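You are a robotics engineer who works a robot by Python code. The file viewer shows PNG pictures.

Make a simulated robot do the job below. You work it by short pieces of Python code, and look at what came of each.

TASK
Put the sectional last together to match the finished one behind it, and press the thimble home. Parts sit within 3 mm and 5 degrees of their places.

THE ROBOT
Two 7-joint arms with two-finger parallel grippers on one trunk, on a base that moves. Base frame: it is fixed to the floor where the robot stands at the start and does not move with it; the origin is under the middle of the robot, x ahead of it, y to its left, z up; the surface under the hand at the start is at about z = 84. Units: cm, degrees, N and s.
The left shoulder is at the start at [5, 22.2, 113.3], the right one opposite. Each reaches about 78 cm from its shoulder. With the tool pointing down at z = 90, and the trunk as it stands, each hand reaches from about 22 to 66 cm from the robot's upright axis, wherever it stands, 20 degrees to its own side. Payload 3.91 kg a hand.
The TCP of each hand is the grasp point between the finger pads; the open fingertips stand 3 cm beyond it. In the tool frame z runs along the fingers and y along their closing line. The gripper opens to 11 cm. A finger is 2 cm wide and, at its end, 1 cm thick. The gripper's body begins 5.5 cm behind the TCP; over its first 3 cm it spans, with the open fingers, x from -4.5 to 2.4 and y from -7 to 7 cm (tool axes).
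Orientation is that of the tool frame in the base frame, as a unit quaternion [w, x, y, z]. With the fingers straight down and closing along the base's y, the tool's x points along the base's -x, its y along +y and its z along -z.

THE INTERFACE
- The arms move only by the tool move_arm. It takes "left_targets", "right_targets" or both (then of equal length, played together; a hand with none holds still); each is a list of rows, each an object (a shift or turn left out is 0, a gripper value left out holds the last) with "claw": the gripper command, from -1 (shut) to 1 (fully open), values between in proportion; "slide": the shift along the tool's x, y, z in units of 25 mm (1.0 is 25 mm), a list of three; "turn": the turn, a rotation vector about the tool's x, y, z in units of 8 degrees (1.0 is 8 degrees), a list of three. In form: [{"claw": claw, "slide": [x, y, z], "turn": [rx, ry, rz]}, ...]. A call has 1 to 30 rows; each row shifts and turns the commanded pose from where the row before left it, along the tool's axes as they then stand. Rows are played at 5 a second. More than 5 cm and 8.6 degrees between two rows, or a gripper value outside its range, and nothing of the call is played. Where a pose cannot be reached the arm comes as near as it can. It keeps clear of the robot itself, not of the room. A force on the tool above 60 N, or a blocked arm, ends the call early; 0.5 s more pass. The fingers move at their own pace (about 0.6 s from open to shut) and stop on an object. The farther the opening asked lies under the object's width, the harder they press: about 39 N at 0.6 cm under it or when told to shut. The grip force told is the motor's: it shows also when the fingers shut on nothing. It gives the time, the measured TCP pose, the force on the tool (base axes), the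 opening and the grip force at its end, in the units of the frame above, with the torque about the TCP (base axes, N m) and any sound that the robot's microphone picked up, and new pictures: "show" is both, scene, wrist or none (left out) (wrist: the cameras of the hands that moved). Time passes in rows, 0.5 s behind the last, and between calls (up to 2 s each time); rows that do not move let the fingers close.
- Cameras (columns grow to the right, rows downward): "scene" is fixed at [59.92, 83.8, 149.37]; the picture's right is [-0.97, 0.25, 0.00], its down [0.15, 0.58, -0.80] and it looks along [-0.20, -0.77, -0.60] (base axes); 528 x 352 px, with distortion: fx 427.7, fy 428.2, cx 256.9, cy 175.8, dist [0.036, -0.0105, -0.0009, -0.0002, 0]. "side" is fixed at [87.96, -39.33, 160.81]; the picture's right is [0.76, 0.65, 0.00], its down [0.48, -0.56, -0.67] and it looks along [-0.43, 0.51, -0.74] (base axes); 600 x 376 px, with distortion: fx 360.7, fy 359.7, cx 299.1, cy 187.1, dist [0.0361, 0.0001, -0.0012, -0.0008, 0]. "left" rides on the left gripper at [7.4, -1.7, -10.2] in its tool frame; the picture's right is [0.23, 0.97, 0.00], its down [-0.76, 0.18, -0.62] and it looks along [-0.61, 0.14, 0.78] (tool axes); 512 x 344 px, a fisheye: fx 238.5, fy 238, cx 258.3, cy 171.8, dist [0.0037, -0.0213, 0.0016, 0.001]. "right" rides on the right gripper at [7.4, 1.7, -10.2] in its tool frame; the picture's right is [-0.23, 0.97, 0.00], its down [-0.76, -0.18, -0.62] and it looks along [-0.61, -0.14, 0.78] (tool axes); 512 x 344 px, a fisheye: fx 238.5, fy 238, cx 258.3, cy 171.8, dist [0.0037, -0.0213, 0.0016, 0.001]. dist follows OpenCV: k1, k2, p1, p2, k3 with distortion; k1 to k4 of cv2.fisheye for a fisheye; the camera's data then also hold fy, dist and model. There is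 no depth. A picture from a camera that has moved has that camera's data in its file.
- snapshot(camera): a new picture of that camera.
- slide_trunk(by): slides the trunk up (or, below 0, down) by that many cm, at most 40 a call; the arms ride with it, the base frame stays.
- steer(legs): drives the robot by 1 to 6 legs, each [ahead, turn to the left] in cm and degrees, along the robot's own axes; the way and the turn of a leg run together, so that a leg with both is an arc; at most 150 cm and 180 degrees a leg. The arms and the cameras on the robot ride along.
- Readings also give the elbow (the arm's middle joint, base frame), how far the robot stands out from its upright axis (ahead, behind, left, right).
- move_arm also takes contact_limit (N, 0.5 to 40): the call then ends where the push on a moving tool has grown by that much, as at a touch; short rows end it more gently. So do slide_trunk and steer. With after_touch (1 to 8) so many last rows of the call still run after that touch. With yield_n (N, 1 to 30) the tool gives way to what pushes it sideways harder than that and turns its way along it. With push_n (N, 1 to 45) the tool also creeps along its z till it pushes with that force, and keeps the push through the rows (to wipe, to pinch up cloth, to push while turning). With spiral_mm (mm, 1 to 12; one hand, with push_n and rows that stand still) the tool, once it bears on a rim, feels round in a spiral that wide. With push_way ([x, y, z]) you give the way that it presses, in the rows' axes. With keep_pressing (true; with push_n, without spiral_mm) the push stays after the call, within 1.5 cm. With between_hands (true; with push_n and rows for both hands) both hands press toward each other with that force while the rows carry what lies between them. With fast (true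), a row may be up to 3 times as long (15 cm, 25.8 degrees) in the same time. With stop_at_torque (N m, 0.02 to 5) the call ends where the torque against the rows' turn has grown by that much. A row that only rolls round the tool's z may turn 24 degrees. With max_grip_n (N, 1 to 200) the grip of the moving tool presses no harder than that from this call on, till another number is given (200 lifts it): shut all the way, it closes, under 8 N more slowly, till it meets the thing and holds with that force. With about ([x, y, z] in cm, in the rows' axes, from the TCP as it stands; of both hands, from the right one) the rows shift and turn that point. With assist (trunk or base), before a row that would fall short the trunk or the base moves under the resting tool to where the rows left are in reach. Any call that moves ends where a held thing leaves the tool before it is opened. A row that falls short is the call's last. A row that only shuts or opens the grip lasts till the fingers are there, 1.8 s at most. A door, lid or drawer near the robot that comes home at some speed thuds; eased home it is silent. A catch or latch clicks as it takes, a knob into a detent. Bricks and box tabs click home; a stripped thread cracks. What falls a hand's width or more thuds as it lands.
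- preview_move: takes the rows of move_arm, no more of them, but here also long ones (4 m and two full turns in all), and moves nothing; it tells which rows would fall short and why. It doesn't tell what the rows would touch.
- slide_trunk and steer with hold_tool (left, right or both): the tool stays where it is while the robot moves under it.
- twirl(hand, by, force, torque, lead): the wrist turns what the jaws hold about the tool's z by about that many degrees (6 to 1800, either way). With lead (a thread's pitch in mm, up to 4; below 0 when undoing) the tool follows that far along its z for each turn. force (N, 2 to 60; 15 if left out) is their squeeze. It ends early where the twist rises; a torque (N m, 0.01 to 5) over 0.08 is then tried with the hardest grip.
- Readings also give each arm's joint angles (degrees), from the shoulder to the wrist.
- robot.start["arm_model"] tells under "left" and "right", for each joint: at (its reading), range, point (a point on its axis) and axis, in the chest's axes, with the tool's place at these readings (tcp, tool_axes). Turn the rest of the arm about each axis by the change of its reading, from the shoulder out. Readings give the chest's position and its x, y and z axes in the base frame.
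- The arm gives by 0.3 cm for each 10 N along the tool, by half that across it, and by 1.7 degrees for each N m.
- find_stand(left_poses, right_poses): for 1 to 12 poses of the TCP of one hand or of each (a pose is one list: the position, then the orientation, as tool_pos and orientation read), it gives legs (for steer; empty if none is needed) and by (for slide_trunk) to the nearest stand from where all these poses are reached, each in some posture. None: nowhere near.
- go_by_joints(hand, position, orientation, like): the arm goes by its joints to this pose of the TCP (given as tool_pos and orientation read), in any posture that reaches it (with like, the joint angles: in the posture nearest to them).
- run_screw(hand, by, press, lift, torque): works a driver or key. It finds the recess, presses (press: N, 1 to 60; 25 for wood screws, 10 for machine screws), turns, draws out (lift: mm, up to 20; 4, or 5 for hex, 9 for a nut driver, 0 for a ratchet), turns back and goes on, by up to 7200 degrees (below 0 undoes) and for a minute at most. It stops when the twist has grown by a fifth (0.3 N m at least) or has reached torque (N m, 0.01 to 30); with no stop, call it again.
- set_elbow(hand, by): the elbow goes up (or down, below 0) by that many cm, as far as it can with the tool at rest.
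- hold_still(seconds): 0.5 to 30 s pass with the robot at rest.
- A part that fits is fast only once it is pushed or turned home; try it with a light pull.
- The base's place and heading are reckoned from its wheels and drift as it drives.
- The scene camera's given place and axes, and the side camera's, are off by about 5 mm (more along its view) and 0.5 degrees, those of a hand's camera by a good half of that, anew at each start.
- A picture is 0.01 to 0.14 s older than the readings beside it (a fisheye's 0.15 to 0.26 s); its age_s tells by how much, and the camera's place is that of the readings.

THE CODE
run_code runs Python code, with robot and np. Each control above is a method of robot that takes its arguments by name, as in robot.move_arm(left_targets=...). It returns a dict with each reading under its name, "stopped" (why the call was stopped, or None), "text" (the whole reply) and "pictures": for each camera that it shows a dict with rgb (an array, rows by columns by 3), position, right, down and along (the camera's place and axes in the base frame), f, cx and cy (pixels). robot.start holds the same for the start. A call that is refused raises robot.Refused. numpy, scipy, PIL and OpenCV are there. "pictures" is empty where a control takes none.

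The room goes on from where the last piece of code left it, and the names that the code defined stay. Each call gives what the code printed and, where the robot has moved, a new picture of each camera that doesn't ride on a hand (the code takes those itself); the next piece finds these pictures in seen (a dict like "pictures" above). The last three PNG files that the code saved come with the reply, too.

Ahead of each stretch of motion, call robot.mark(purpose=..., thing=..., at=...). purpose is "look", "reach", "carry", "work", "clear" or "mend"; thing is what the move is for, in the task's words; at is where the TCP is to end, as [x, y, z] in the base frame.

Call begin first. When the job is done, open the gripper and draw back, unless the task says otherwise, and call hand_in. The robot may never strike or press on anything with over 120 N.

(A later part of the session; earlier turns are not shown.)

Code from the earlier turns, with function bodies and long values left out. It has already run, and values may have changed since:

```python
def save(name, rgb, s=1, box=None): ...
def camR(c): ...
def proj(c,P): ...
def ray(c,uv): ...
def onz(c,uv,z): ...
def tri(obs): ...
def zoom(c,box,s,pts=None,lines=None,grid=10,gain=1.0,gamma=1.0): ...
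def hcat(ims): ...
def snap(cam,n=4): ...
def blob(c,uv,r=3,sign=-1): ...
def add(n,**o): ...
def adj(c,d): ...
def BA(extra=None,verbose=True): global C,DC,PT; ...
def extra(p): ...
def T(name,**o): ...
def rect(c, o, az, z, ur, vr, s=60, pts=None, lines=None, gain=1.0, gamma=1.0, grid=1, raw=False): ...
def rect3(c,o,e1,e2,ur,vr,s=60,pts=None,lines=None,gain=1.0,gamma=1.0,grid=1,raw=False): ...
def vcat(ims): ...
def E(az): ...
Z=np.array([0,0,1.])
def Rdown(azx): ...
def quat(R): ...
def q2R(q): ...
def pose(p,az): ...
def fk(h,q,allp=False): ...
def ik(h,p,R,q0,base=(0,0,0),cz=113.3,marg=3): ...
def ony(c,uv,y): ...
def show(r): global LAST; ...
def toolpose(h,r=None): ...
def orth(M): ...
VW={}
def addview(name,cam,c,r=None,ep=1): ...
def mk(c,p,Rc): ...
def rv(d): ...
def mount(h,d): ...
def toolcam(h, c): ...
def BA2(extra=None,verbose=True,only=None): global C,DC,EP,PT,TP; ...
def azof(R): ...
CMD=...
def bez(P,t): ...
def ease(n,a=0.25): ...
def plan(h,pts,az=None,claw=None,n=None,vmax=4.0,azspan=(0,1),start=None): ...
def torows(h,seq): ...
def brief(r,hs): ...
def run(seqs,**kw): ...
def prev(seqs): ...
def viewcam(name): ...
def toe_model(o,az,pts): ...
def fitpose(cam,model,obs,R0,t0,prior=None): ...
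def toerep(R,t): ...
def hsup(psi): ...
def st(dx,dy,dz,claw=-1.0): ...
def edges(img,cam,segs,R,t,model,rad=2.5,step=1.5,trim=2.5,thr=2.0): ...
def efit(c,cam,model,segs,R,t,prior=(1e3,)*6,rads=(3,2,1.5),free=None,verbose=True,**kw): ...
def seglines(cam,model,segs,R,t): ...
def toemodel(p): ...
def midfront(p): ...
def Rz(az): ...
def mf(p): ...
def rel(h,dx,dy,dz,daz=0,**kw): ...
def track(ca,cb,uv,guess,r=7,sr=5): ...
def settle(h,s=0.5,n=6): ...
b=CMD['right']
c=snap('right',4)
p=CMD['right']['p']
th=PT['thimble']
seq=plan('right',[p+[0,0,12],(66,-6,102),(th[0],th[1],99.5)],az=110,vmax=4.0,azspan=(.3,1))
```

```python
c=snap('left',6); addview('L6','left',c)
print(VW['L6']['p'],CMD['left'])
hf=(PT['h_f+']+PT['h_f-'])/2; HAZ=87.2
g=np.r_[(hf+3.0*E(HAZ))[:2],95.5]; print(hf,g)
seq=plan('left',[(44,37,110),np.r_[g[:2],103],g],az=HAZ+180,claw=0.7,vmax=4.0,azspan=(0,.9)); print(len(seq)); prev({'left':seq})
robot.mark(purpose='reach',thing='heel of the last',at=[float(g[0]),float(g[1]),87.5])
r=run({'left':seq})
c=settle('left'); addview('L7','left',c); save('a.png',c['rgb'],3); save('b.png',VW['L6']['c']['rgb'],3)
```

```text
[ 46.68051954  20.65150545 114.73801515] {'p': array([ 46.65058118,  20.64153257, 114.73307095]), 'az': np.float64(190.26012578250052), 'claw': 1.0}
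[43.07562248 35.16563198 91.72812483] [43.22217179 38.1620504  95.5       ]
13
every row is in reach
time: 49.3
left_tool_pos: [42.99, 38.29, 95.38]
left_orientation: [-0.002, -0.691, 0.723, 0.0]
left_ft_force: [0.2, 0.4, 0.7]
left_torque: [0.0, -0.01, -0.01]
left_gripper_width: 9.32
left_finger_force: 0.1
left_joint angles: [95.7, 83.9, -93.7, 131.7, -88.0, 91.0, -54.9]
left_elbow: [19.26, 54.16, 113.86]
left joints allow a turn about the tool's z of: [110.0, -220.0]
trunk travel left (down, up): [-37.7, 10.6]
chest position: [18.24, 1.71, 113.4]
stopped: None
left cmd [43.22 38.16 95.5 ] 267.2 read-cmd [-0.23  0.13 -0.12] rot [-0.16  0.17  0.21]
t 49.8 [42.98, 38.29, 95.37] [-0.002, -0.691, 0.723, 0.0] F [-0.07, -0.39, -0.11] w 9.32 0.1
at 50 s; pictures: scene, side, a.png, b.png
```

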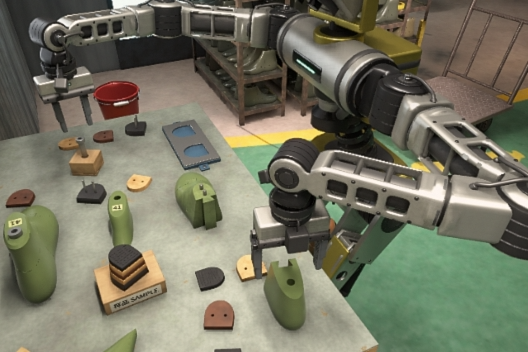

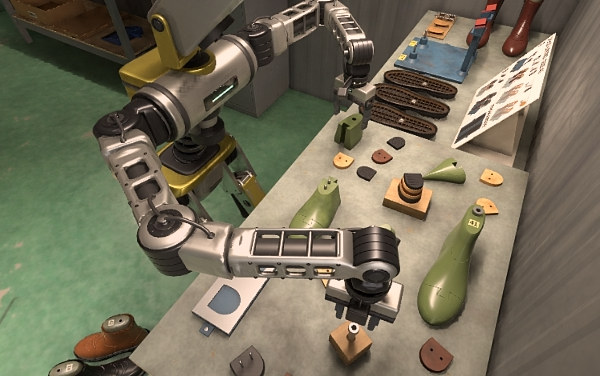

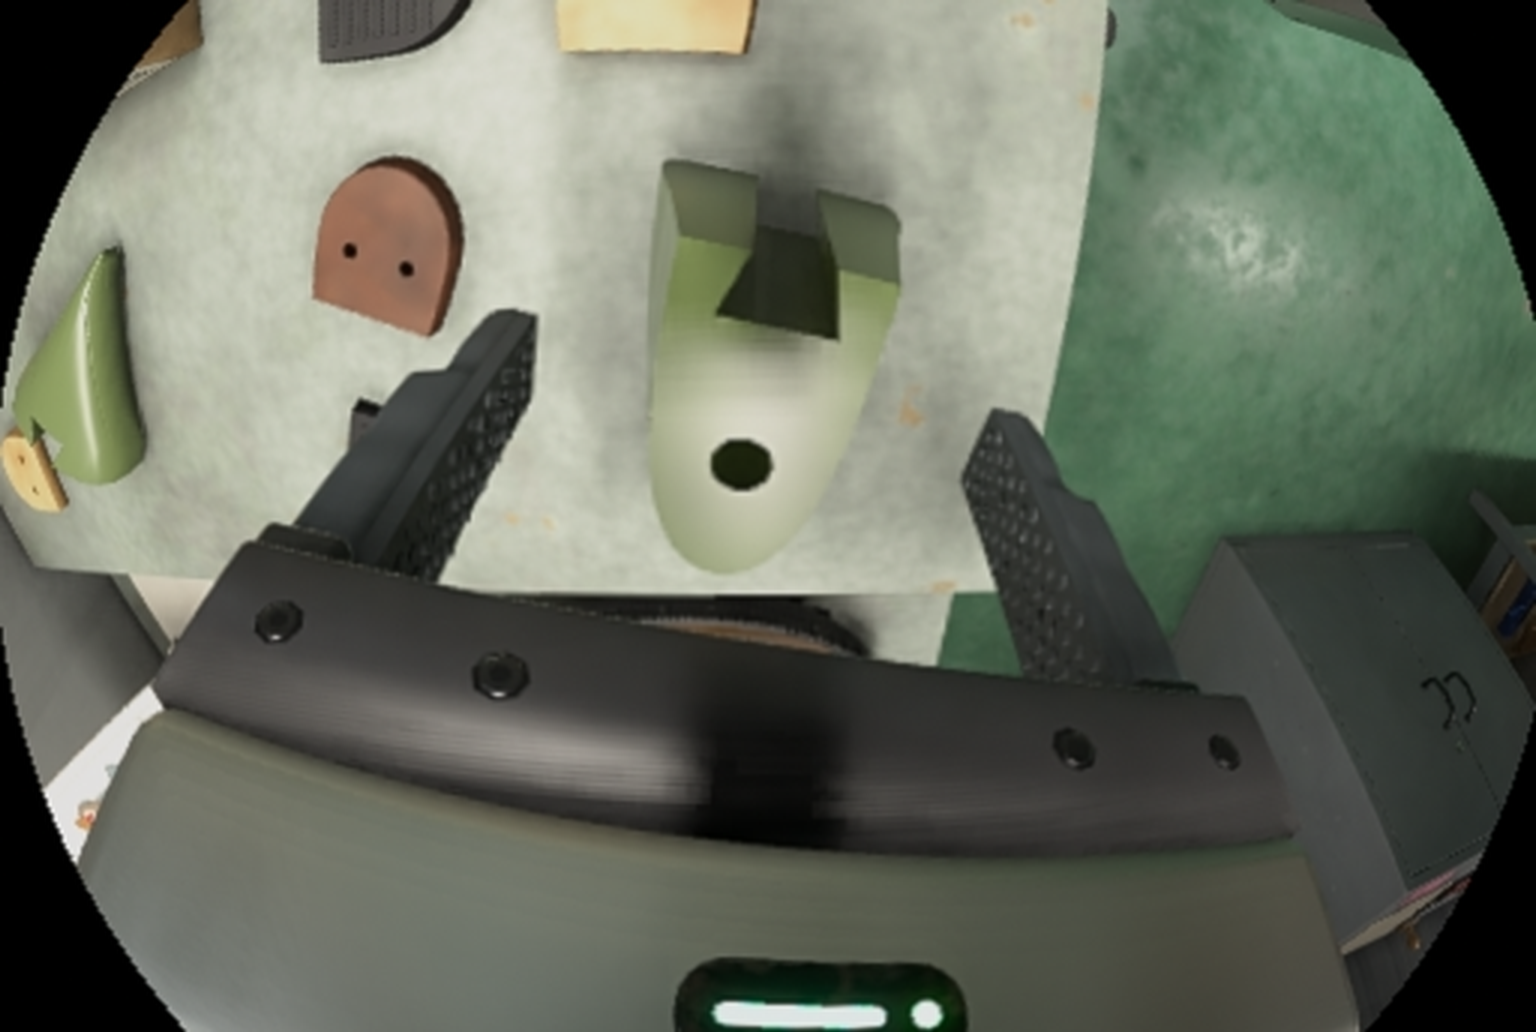

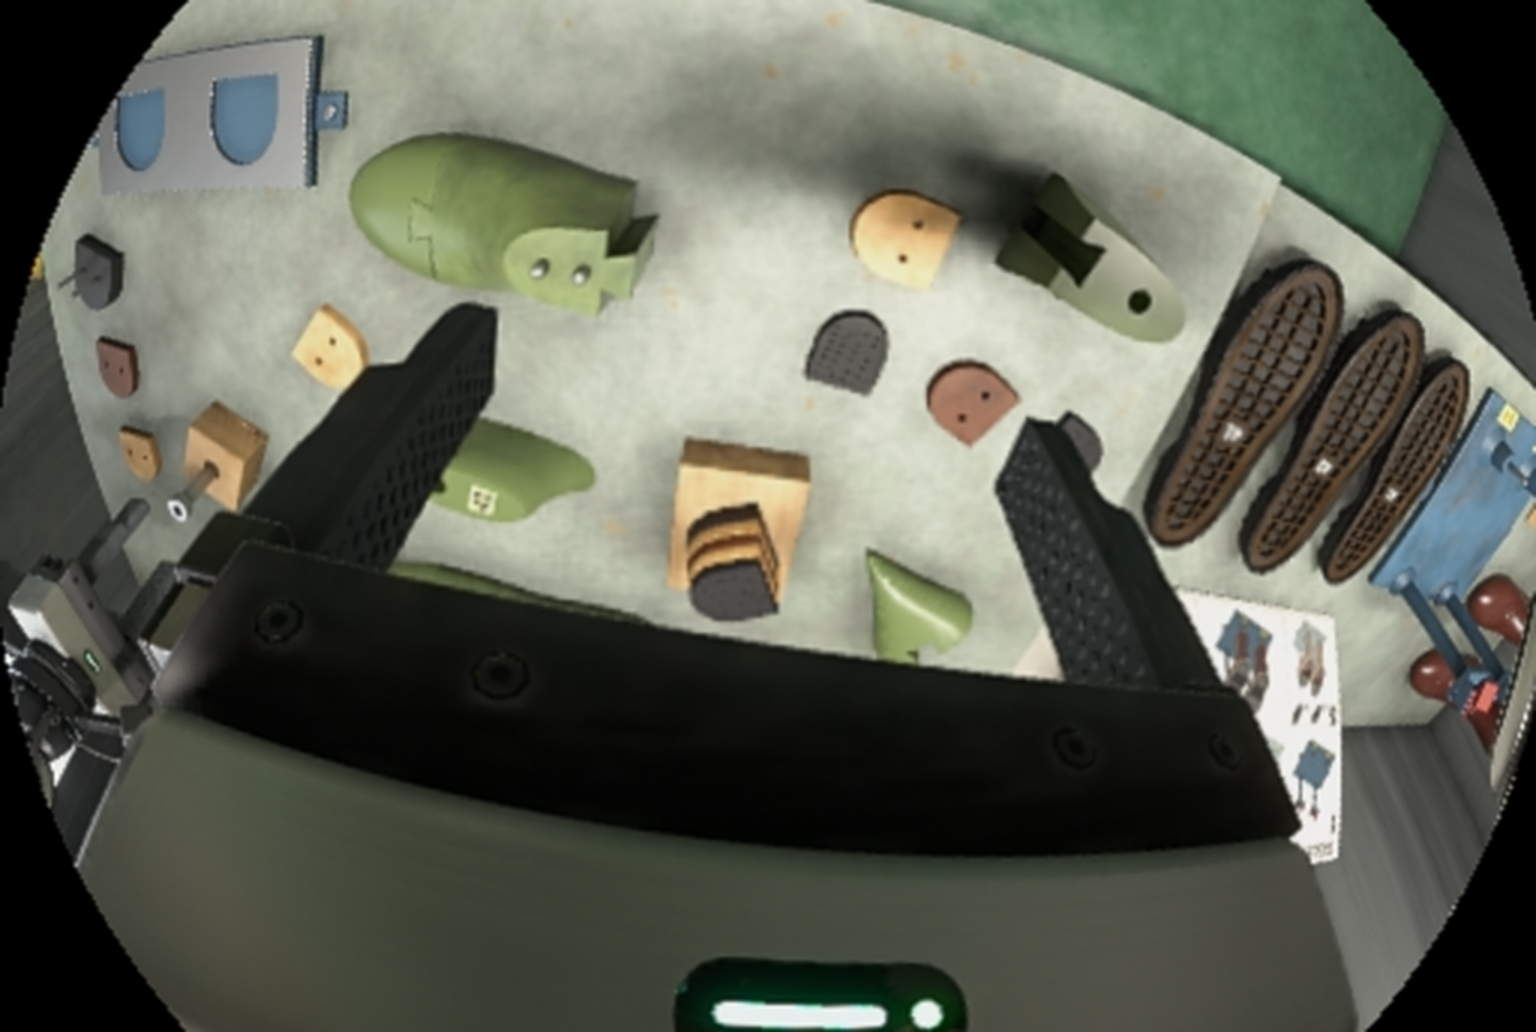

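```python
c7=c; tl=toolcam('left',c)
def heelmodel(p):
    n,d,dp,H=p
    return {'n-':(0,-n,0),'n+':(0,n,0),'c-':(0,-2.9,0),'c+':(0,2.9,0),'tn-':(0,-n,H),'tn+':(0,n,H),'td-':(dp,-d,H),'td+':(dp,d,H),'e-':(dp,-.5,0),'e+':(dp,.5,0),'tf-':(0,-2.15,H),'tf+':(0,2.15,H)}
HSEG=[('c-','n-'),('n+','c+'),('n-','tn-'),('n+','tn+'),('tn-','td-'),('tn+','td+'),('td-','td+'),('e-','e+'),('tf-','tn-'),('tn+','tf+')]
HP=[.86,1.3,1.5,7.65]
R,t,e=fitpose(tl,heelmodel(HP),{'n-':(252.5,59),'n+':(272.3,63),'tn-':(250.5,82.5),'tn+':(279.5,89.5),'td-':(238.5,104.5),'td+':(279.5,113),'tf-':(225.5,78),'tf+':(299.5,94.5)},rv([0,180,0]),np.array([3,0,11.4]),prior=np.array([.3,.3,5,1,1,.1]))
R,t,m,ed=efit(c,tl,None or heelmodel(HP),HSEG,R,t,prior=(.15,.15,5,1,1,.05),free=(heelmodel,HP,[.05,.05,.05,.03]))
def rep(R,t): print('yaw',np.degrees(np.arctan2(-R[1,0],-R[0,0])).round(2),'w',R[:,2].round(4),'t',t.round(3))
rep(R,t); HR,Ht=R,t
hole=onz(mk(c,R.T@(tl['position']-t),camR(tl)@R),blob(c,(247,154.5),14),m['tn-'][2]); print('hole',hole)
ch=mk(c,R.T@(tl['position']-t),camR(tl)@R)
hcat([zoom(c,(205,45,310,198),7,lines=seglines(tl,m,HSEG,R,t),gamma=.8),rect3(ch,np.array([0,0,1.0]),np.array([0,1.,0]),np.array([-1.,0,0]),(-5,5),(-12,1),80,grid=1)]).save('a.png')
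# other views, on the plane 1 cm up
o=np.r_[hf[:2],85.05]
hcat([rect3(C[k],o,E(HAZ+90),-E(HAZ),(-5,5),(-11,1),45) for k in('scene','side','left','L1')]).save('b.png')
ce=C['scene']; hcat([rect3(ch,np.array([0,0,0.]),np.array([0,1.,0]),Z,(-4,4),(-1,9),70,grid=.5),rect3(C['L1'],np.r_[hf[:2],84.05],E(HAZ+90),Z,(-4,4),(-1,9),70,grid=.5,gamma=.6)]).save('c.png')
```

```text
edges {'c-/n-': (13, 0.01), 'n+/c+': (13, 0.05), 'n-/tn-': (14, -0.02), 'n+/tn+': (15, -0.07), 'tn-/td-': (14, -0.0), 'tn+/td+': (13, 0.03), 'td-/td+': (26, -0.0), 'e-/e+': (5, 0.04), 'tf-/tn-': (12, -0.03), 'tn+/tf+': (12, -0.01)} rms 0.15
free [0.843 1.294 1.487 7.66 ]
yaw 0.11 w [ 0.002   0.0042 -1.    ] t [ 2.788 -0.019 11.389]
hole [ 4.92107106 -0.01939787  7.66028396]
at 50 s; pictures: a.png, b.png, c.png
```

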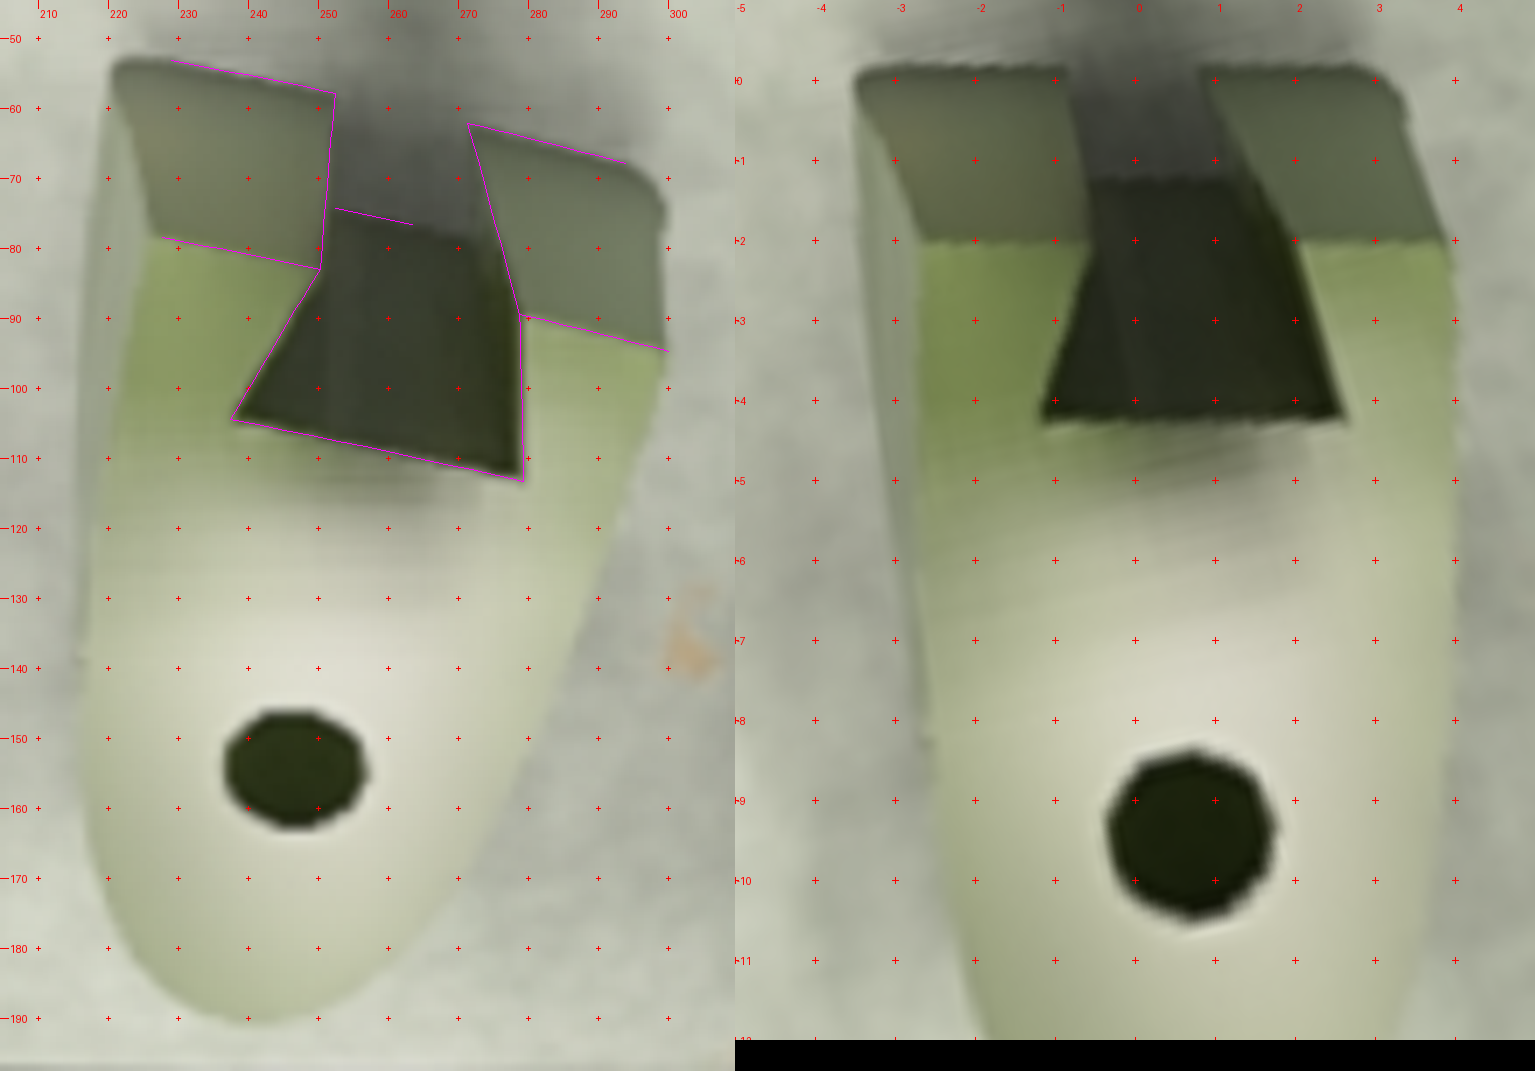

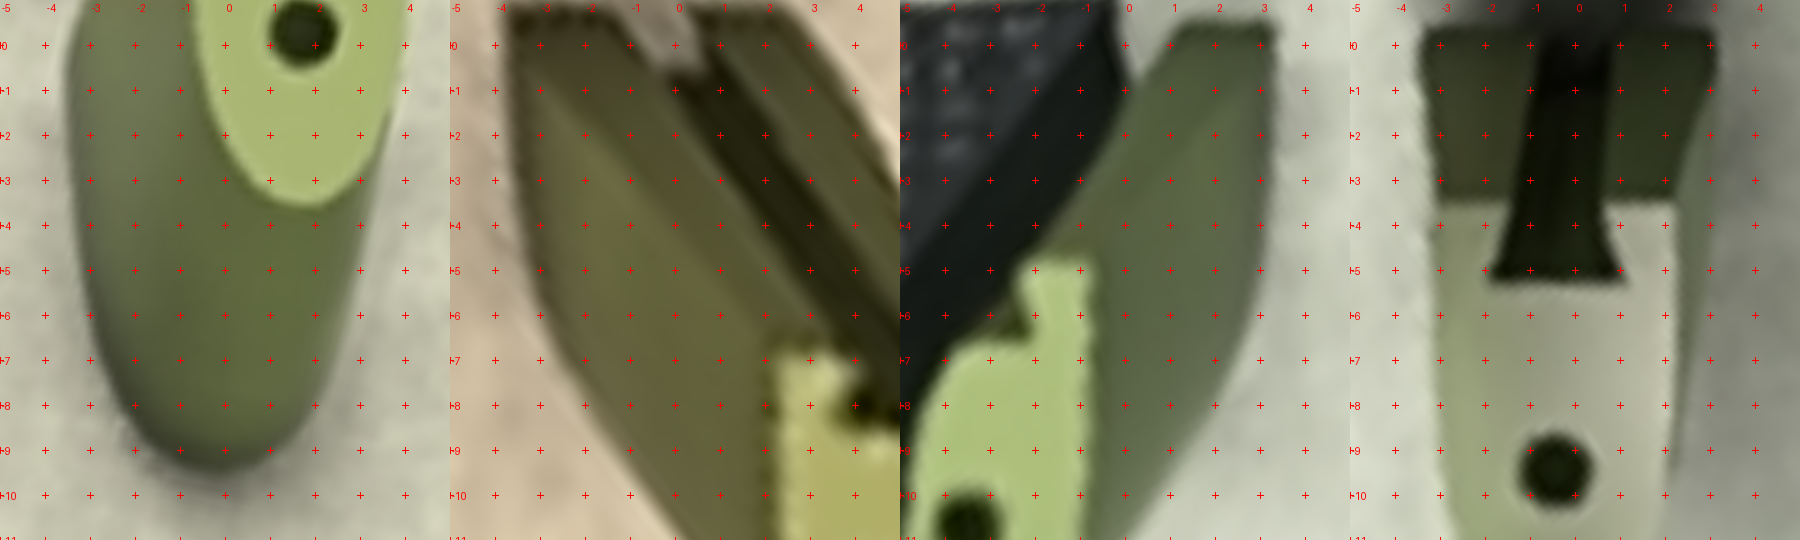

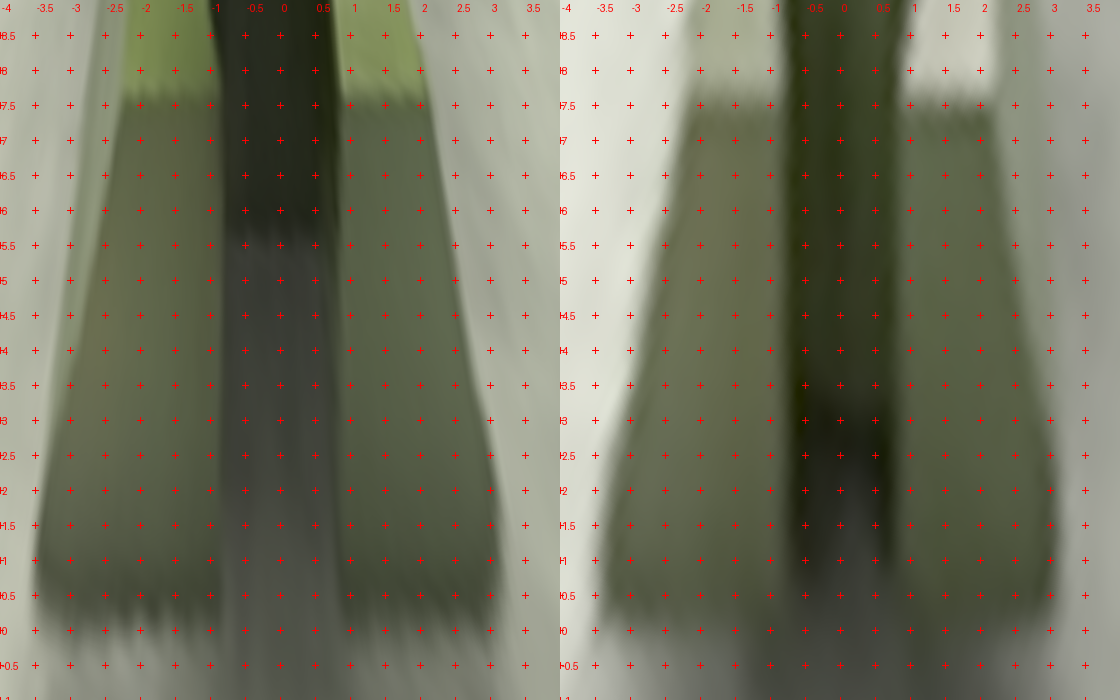

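```python
HP=[.845,1.295,1.49,7.66]; HM=heelmodel(HP)
seq=rel('left',0,-0.11,8.08,vmax=2.2); seq+=[dict(seq[-1]),dict(seq[-1],claw=0.3),dict(seq[-1],claw=-1.0)]
robot.mark(purpose='reach',thing='heel of the last',at=[float(v) for v in seq[-1]['p']])
r=run({'left':seq})
c=snap('left',4); addview('L8','left',c)
R,t,m,ed=efit(c,tl,HM,HSEG,HR,np.array([2.79,0.1,3.31]),prior=(2,2,5,1,1,.3),rads=(6,3,2,1.5)); rep(R,t); R8_,t8=R,t
zoom(c,(140,40,390,240),6,lines=seglines(tl,m,HSEG,R,t),gamma=.7).save('a.png')
```

```text
time: 52.6
left_tool_pos: [43.43, 38.31, 87.25]
left_orientation: [-0.003, -0.691, 0.723, 0.0]
left_ft_force: [1.0, 0.7, -0.6]
left_mean force: [0.17, -0.05, -0.03]
left_torque: [0.12, 0.02, -0.03]
left_gripper_width: 6.61
left_finger_force: 39.0
left_joint angles: [86.9, 81.6, -103.3, 129.2, -100.6, 77.8, -54.0]
left_elbow: [20.19, 54.07, 112.94]
left joints allow a turn about the tool's z of: [110.0, -220.0]
trunk travel left (down, up): [-37.7, 10.6]
chest position: [18.22, 1.75, 113.66]
stopped: None
left cmd [43.33 38.16 87.42] 267.2 read-cmd [ 0.1   0.15 -0.17] rot [-0.24  0.25  0.21]
edges {'c-/n-': (22, 0.14), 'n+/c+': (9, 0.79), 'n-/tn-': (54, 0.15), 'n+/tn+': (56, -0.17), 'tn-/td-': (22, 0.24), 'tn+/td+': (19, -0.31), 'td-/td+': (38, -0.45), 'e-/e+': (0, 0.0), 'tf-/tn-': (26, 0.45), 'tn+/tf+': (15, 0.36)} rms 0.56
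yaw 2.56 w [ 0.0151  0.     -0.9999] t [2.825 0.15  3.085]
at 53 s; pictures: scene, side, a.png
```

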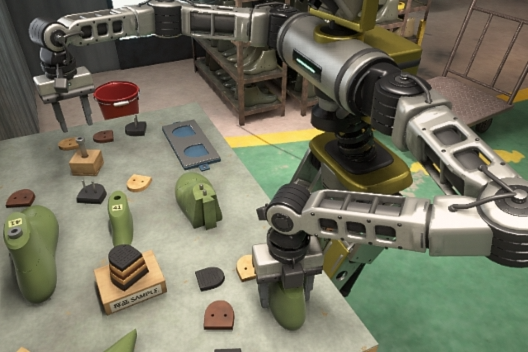

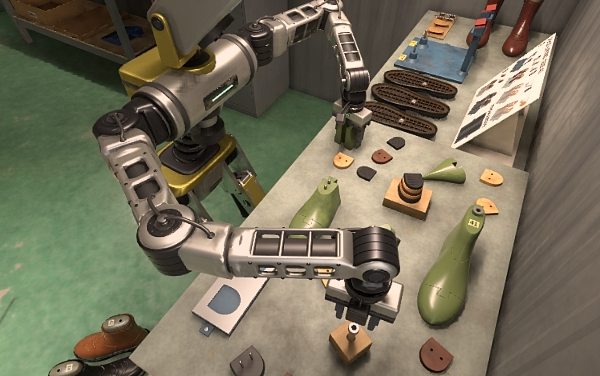

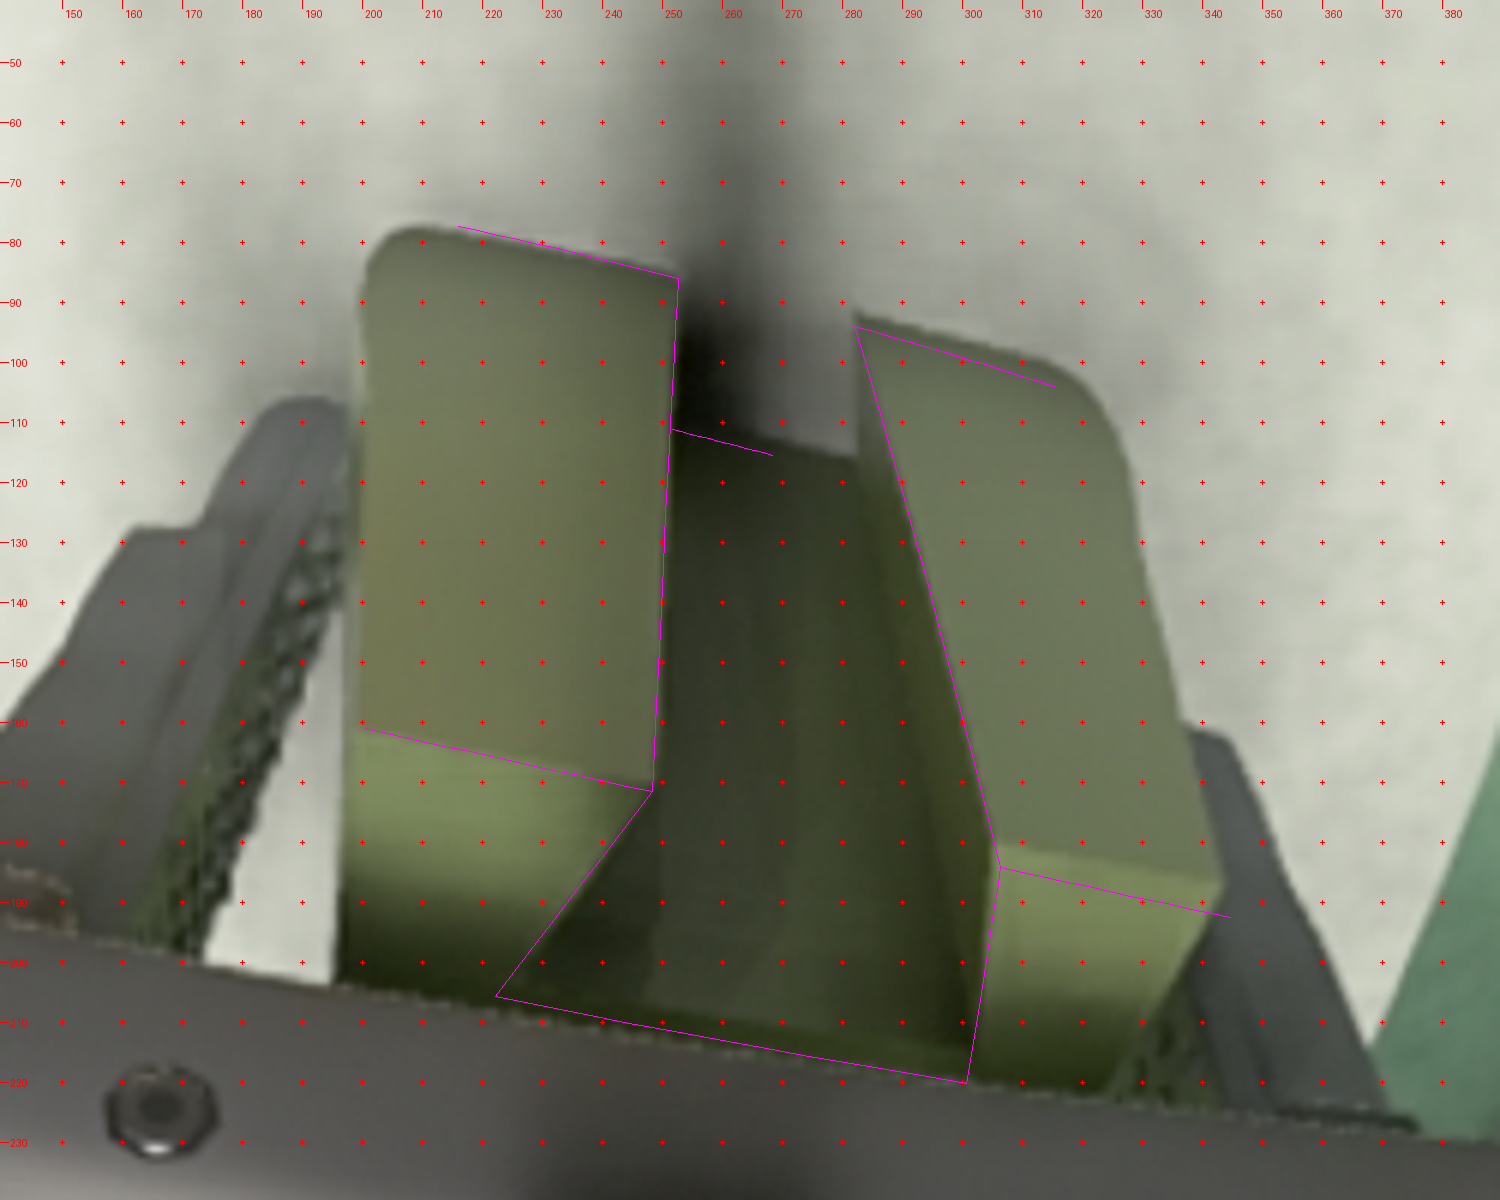

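```python
R,t,e=fitpose(tl,HM,{'n-':(252.7,84.5),'n+':(281.5,91.3),'tn-':(248.5,170.5),'tn+':(304.5,180),'td-':(224,203.5),'td+':(302,214.5)},HR,np.array([2.8,.1,3.2]),prior=np.array([2,2,5,1,1,.3])); rep(R,t)
R,t,m,ed=efit(c,tl,HM,HSEG,R,t,prior=(2,2,5,1,1,.3),rads=(1.5,1.5)); rep(R,t); R8_,t8=R,t
seq=rel('left',0,0,-2.0,vmax=1.0)
robot.mark(purpose='carry',thing='heel of the last',at=[52.9,17.7,87.5])
r=run({'left':seq})
c=settle('left',0.8); addview('L9','left',c)
R,t,m,ed=efit(c,tl,HM,HSEG,R8_,t8,prior=(2,2,5,1,1,.3),rads=(2,1.5,1.5)); rep(R,t); R9,t9=R,t
zoom(c,(140,40,390,240),6,lines=seglines(tl,m,HSEG,R,t),gamma=.7).save('a.png')
```

```text
yaw -0.12 w [-0.0022  0.0042 -1.    ] t [2.866 0.128 3.321]
edges {'c-/n-': (22, 0.02), 'n+/c+': (20, 0.12), 'n-/tn-': (51, 0.23), 'n+/tn+': (53, -0.24), 'tn-/td-': (24, -0.05), 'tn+/td+': (20, 0.07), 'td-/td+': (40, -0.24), 'e-/e+': (5, 0.71), 'tf-/tn-': (27, 0.1), 'tn+/tf+': (23, 0.12)} rms 0.32
yaw -0.03 w [-7.e-04  6.e-03 -1.e+00] t [2.842 0.135 3.342]
time: 53.4
left_tool_pos: [43.19, 38.31, 89.3]
left_orientation: [-0.003, -0.691, 0.723, -0.001]
left_ft_force: [0.3, -0.6, -2.9]
left_torque: [-0.05, -0.02, 0.0]
left_gripper_width: 6.61
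left_finger_force: 39.0
left_joint angles: [88.9, 82.7, -100.8, 130.3, -97.6, 81.0, -54.5]
left_elbow: [19.54, 54.43, 113.11]
left joints allow a turn about the tool's z of: [110.0, -220.0]
trunk travel left (down, up): [-37.7, 10.6]
chest position: [18.23, 1.76, 113.66]
stopped: None
left cmd [43.33 38.16 89.42] 267.2 read-cmd [-0.14  0.15 -0.12] rot [-0.32  0.17  0.21]
t 54.2 [43.19, 38.31, 89.25] [-0.002, -0.691, 0.723, 0.0] F [-0.26, -0.18, -2.57] w 6.61 38.7
edges {'c-/n-': (22, 0.0), 'n+/c+': (20, 0.13), 'n-/tn-': (54, 0.18), 'n+/tn+': (57, -0.22), 'tn-/td-': (21, -0.01), 'tn+/td+': (20, 0.18), 'td-/td+': (49, -0.11), 'e-/e+': (8, 0.19), 'tf-/tn-': (27, 0.08), 'tn+/tf+': (23, 0.15)} rms 0.24
yaw -0.06 w [-0.0024  0.0064 -1.    ] t [2.853 0.131 3.337]
at 54 s; pictures: scene, side, a.png
```

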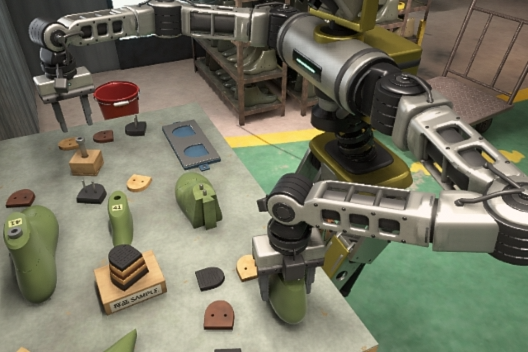

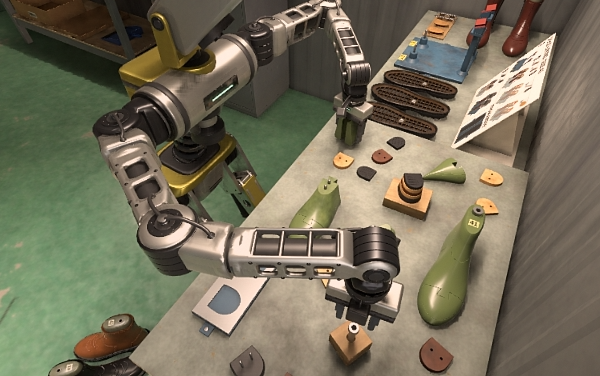

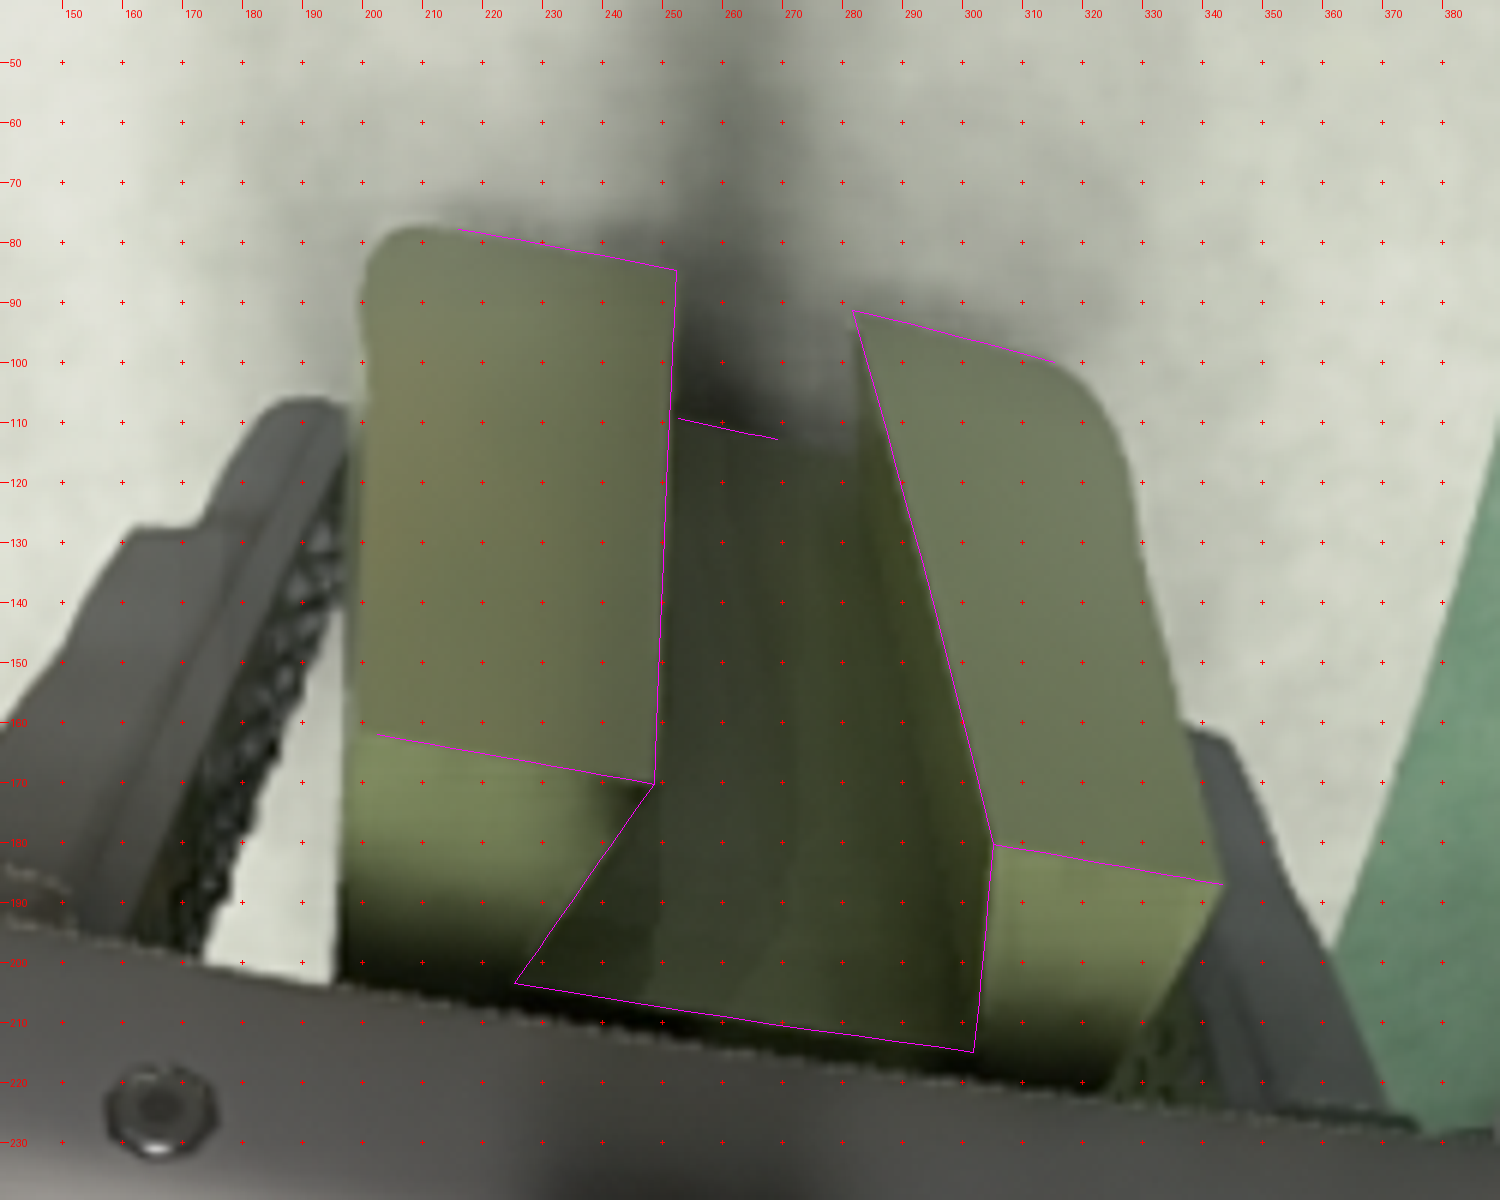

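```python
def midrear(p):
    n,d,dp,H=p
    return {'tn-':(0,-n,H),'tn+':(0,n,H),'td-':(dp,-d,H),'td+':(dp,d,H),'tf-':(0,-2.15,H),'tf+':(0,2.15,H)}
MRP=[.785,1.235,1.5,7.66]; RSEG=[('tf-','tn-'),('tn-','td-'),('td-','td+'),('td+','tn+'),('tn+','tf+')]
cl=viewcam('L6')
Rw,tw,m,ed=efit(cl,cl,midrear(MRP),RSEG,Rz(100.8),np.array([53.7,14.85,84.05]),prior=(.01,.01,.5,1,1,.001),trim=1.5,step=1); print(tw,azof(Rw))
zoom(cl,(160,62,228,112),14,lines=seglines(cl,m,RSEG,Rw,tw)).save('b.png')
hv=np.r_[(tw+(2.85+1.7)*E(100.8)-0.13*E(100.8+90))[:2],95.9]; print(hv)
p=CMD['left']['p']
seq=plan('left',[p+[.5,-1,6],(50.5,26,96.6),hv],az=280.8,vmax=3.0); print([s['p'].round(1).tolist() for s in seq])
r=run({'left':seq})
c=settle('left',0.6); addview('L10','left',c); save('a.png',c['rgb'],3)
```

```text
edges {'tf-/tn-': (5, 0.12), 'tn-/td-': (6, -0.22), 'td-/td+': (11, -0.31), 'td+/tn+': (8, -0.12), 'tn+/tf+': (6, -0.02)} rms 0.39
[53.52804777 14.87340563 84.05000215] 100.957097986878
[52.80316013 19.36717219 95.9       ]
[[43.5, 37.9, 90.4], [44.1, 36.8, 92.1], [45.3, 34.7, 93.7], [46.6, 32.4, 94.7], [47.9, 30.0, 95.4], [49.2, 27.5, 95.8], [50.5, 24.9, 96.0], [51.6, 22.3, 96.1], [52.5, 20.3, 96.0], [52.8, 19.4, 95.9]]
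time: 56.6
left_tool_pos: [52.69, 19.45, 95.78]
left_orientation: [-0.002, 0.772, -0.636, -0.003]
left_ft_force: [-0.8, 0.1, -3.5]
left_torque: [-0.01, 0.0, 0.0]
left_gripper_width: 6.61
left_finger_force: 39.3
left_joint angles: [96.7, 38.0, -95.1, 117.1, -85.8, 87.0, -10.4]
left_elbow: [40.33, 45.45, 116.64]
left joints allow a turn about the tool's z of: [160.0, -180.0]
trunk travel left (down, up): [-37.7, 10.6]
chest position: [18.31, 1.81, 113.69]
stopped: None
left cmd [52.8  19.37 95.9 ] 280.8 read-cmd [-0.11  0.08 -0.12] rot [0.4  0.12 0.23]
t 57.2 [52.71, 19.42, 95.79] [-0.001, 0.771, -0.637, -0.002] F [0.03, -0.3, -2.9] w 6.61 39.2
at 57 s; pictures: scene, side, b.png, a.png
```

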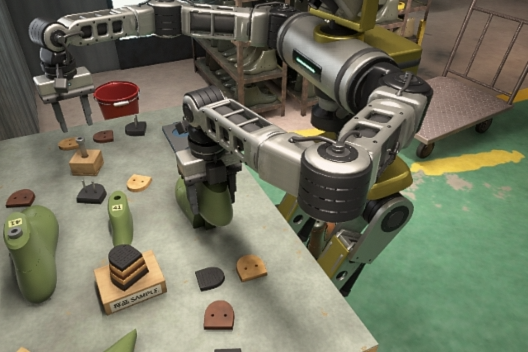

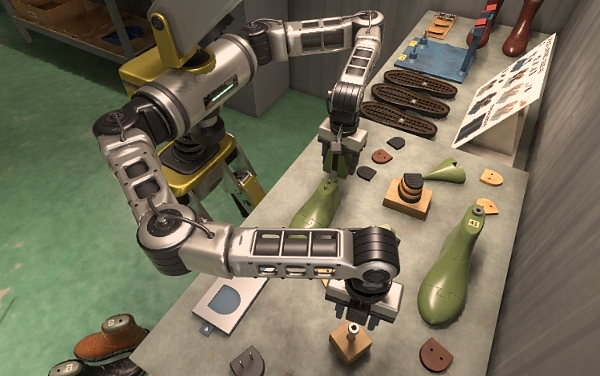

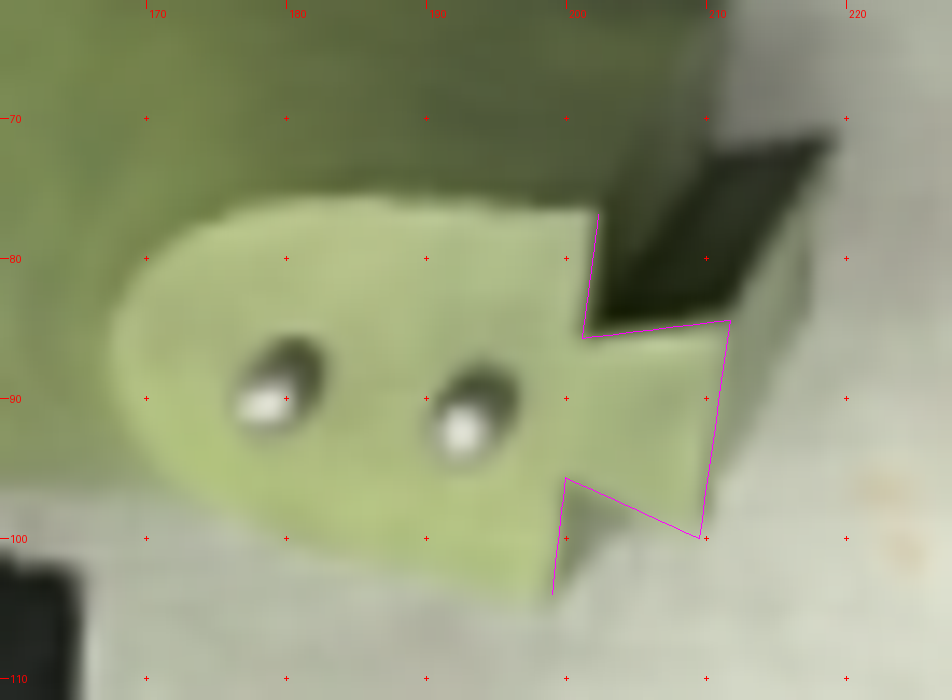

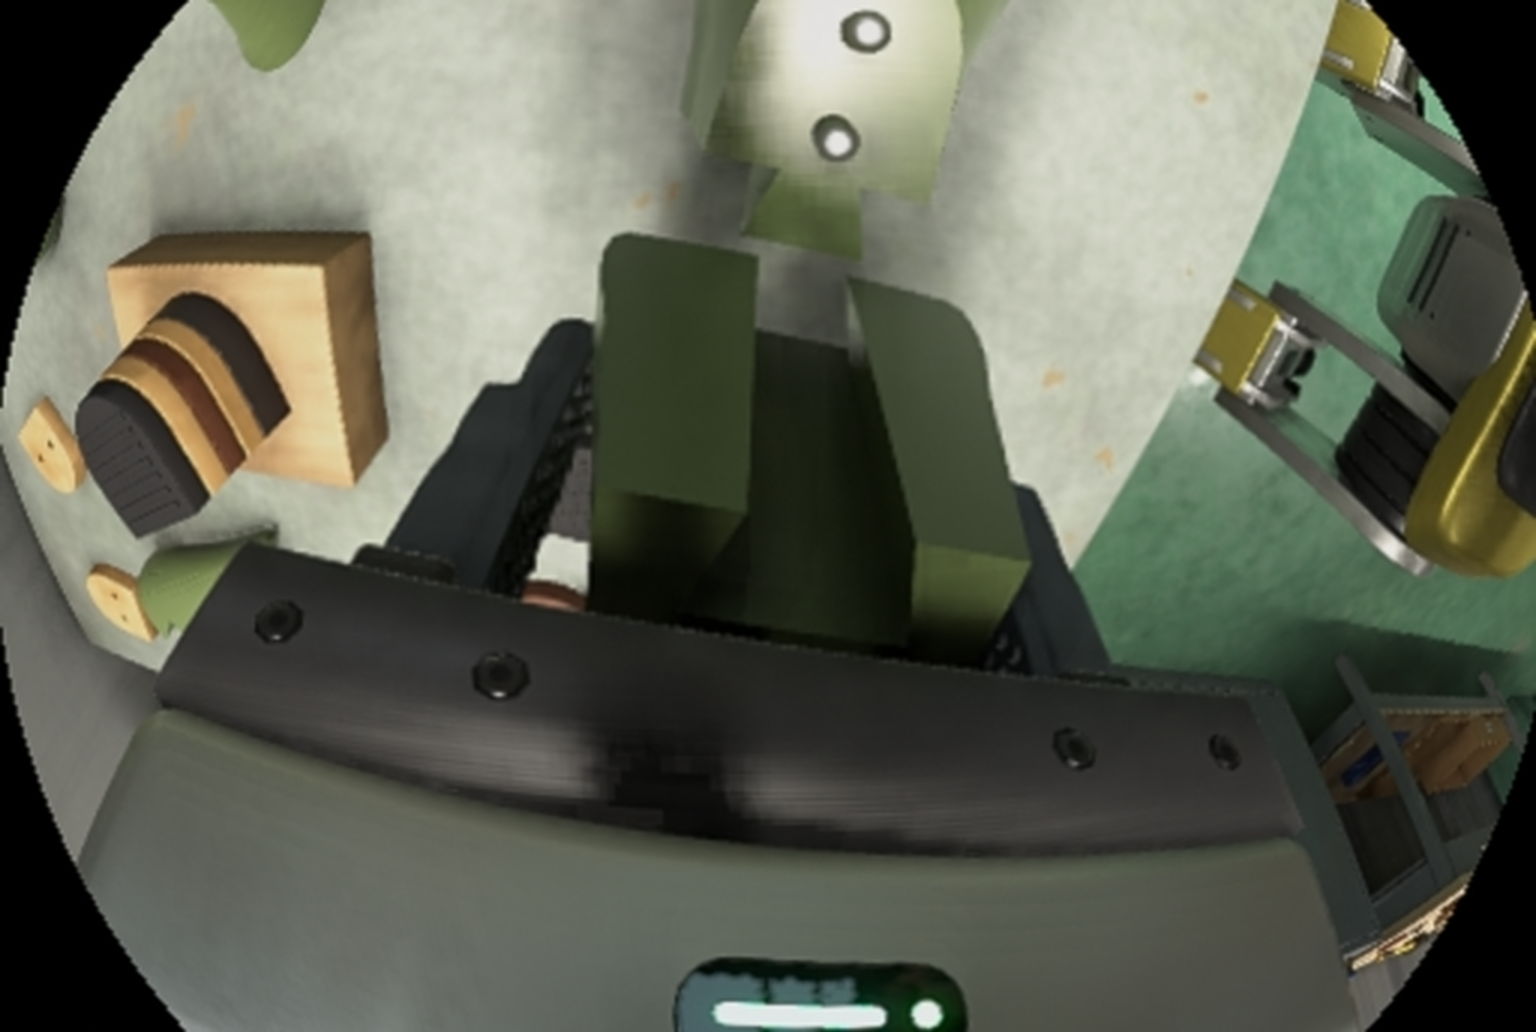

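```python
c10=c; d=VW['L10']
Rh,th_,m,ed=efit(c,tl,HM,HSEG,R9,t9,prior=(2,2,5,1,1,.02),rads=(2,1.5,1.5)); rep(Rh,th_)
Rm=d['R'].T@Rz(100.8); tm=d['R'].T@(tw-d['p']); print('pred',tm, 'z by cmd',3.34+95.9-87.42-.08)
tm[2]=3.34+95.9-87.42-.06
R2,t2,m2,ed=efit(c,tl,midrear(MRP),RSEG,Rm,tm,prior=(.01,.01,5,1,1,.001),free=(midrear,MRP,[.1,.1,.1,.001]),trim=2,step=1,rads=(5,3,1.5,1.5)); rep(R2,t2)
top=t2+R2@[0,0,7.66]; print('top',top,'diff',top-th_)
cm=mk(c,R2.T@(tl['position']-t2),camR(tl)@R2)
pins=[onz(cm,blob(c,uv,6,1),8.66) for uv in((279,47.5),(289.5,10.5))]; print(np.round(pins,2))
zoom(c,(205,0,335,125),11,lines=seglines(tl,m,HSEG,Rh,th_)+seglines(tl,m2,RSEG,R2,t2),gamma=.8).save('a.png')
```

```text
edges {'c-/n-': (22, 0.01), 'n+/c+': (20, 0.08), 'n-/tn-': (54, 0.11), 'n+/tn+': (59, -0.13), 'tn-/td-': (21, -0.06), 'tn+/td+': (19, 0.12), 'td-/td+': (49, -0.09), 'e-/e+': (8, 0.05), 'tf-/tn-': (28, 0.05), 'tn+/tf+': (23, 0.12)} rms 0.22
yaw -0.1 w [-0.0027  0.0061 -1.    ] t [2.848 0.13  3.333]
pred [ 4.63566974  0.07011181 11.80646816] z by cmd 11.740000000000007
edges {'tf-/tn-': (21, 0.01), 'tn-/td-': (20, -0.02), 'td-/td+': (38, 0.0), 'td+/tn+': (21, 0.0), 'tn+/tf+': (18, 0.03)} rms 0.22
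free [0.762 1.23  1.482 7.66 ]
yaw -0.5 w [-0.0037  0.0011 -1.    ] t [ 4.472  0.094 11.76 ]
top [4.44316931 0.10222811 4.10005781] diff [ 1.5949883  -0.02742724  0.76667472]
[[-0.88  0.04  8.66]
 [-2.99  0.1   8.66]]
at 57 s; pictures: a.png
```

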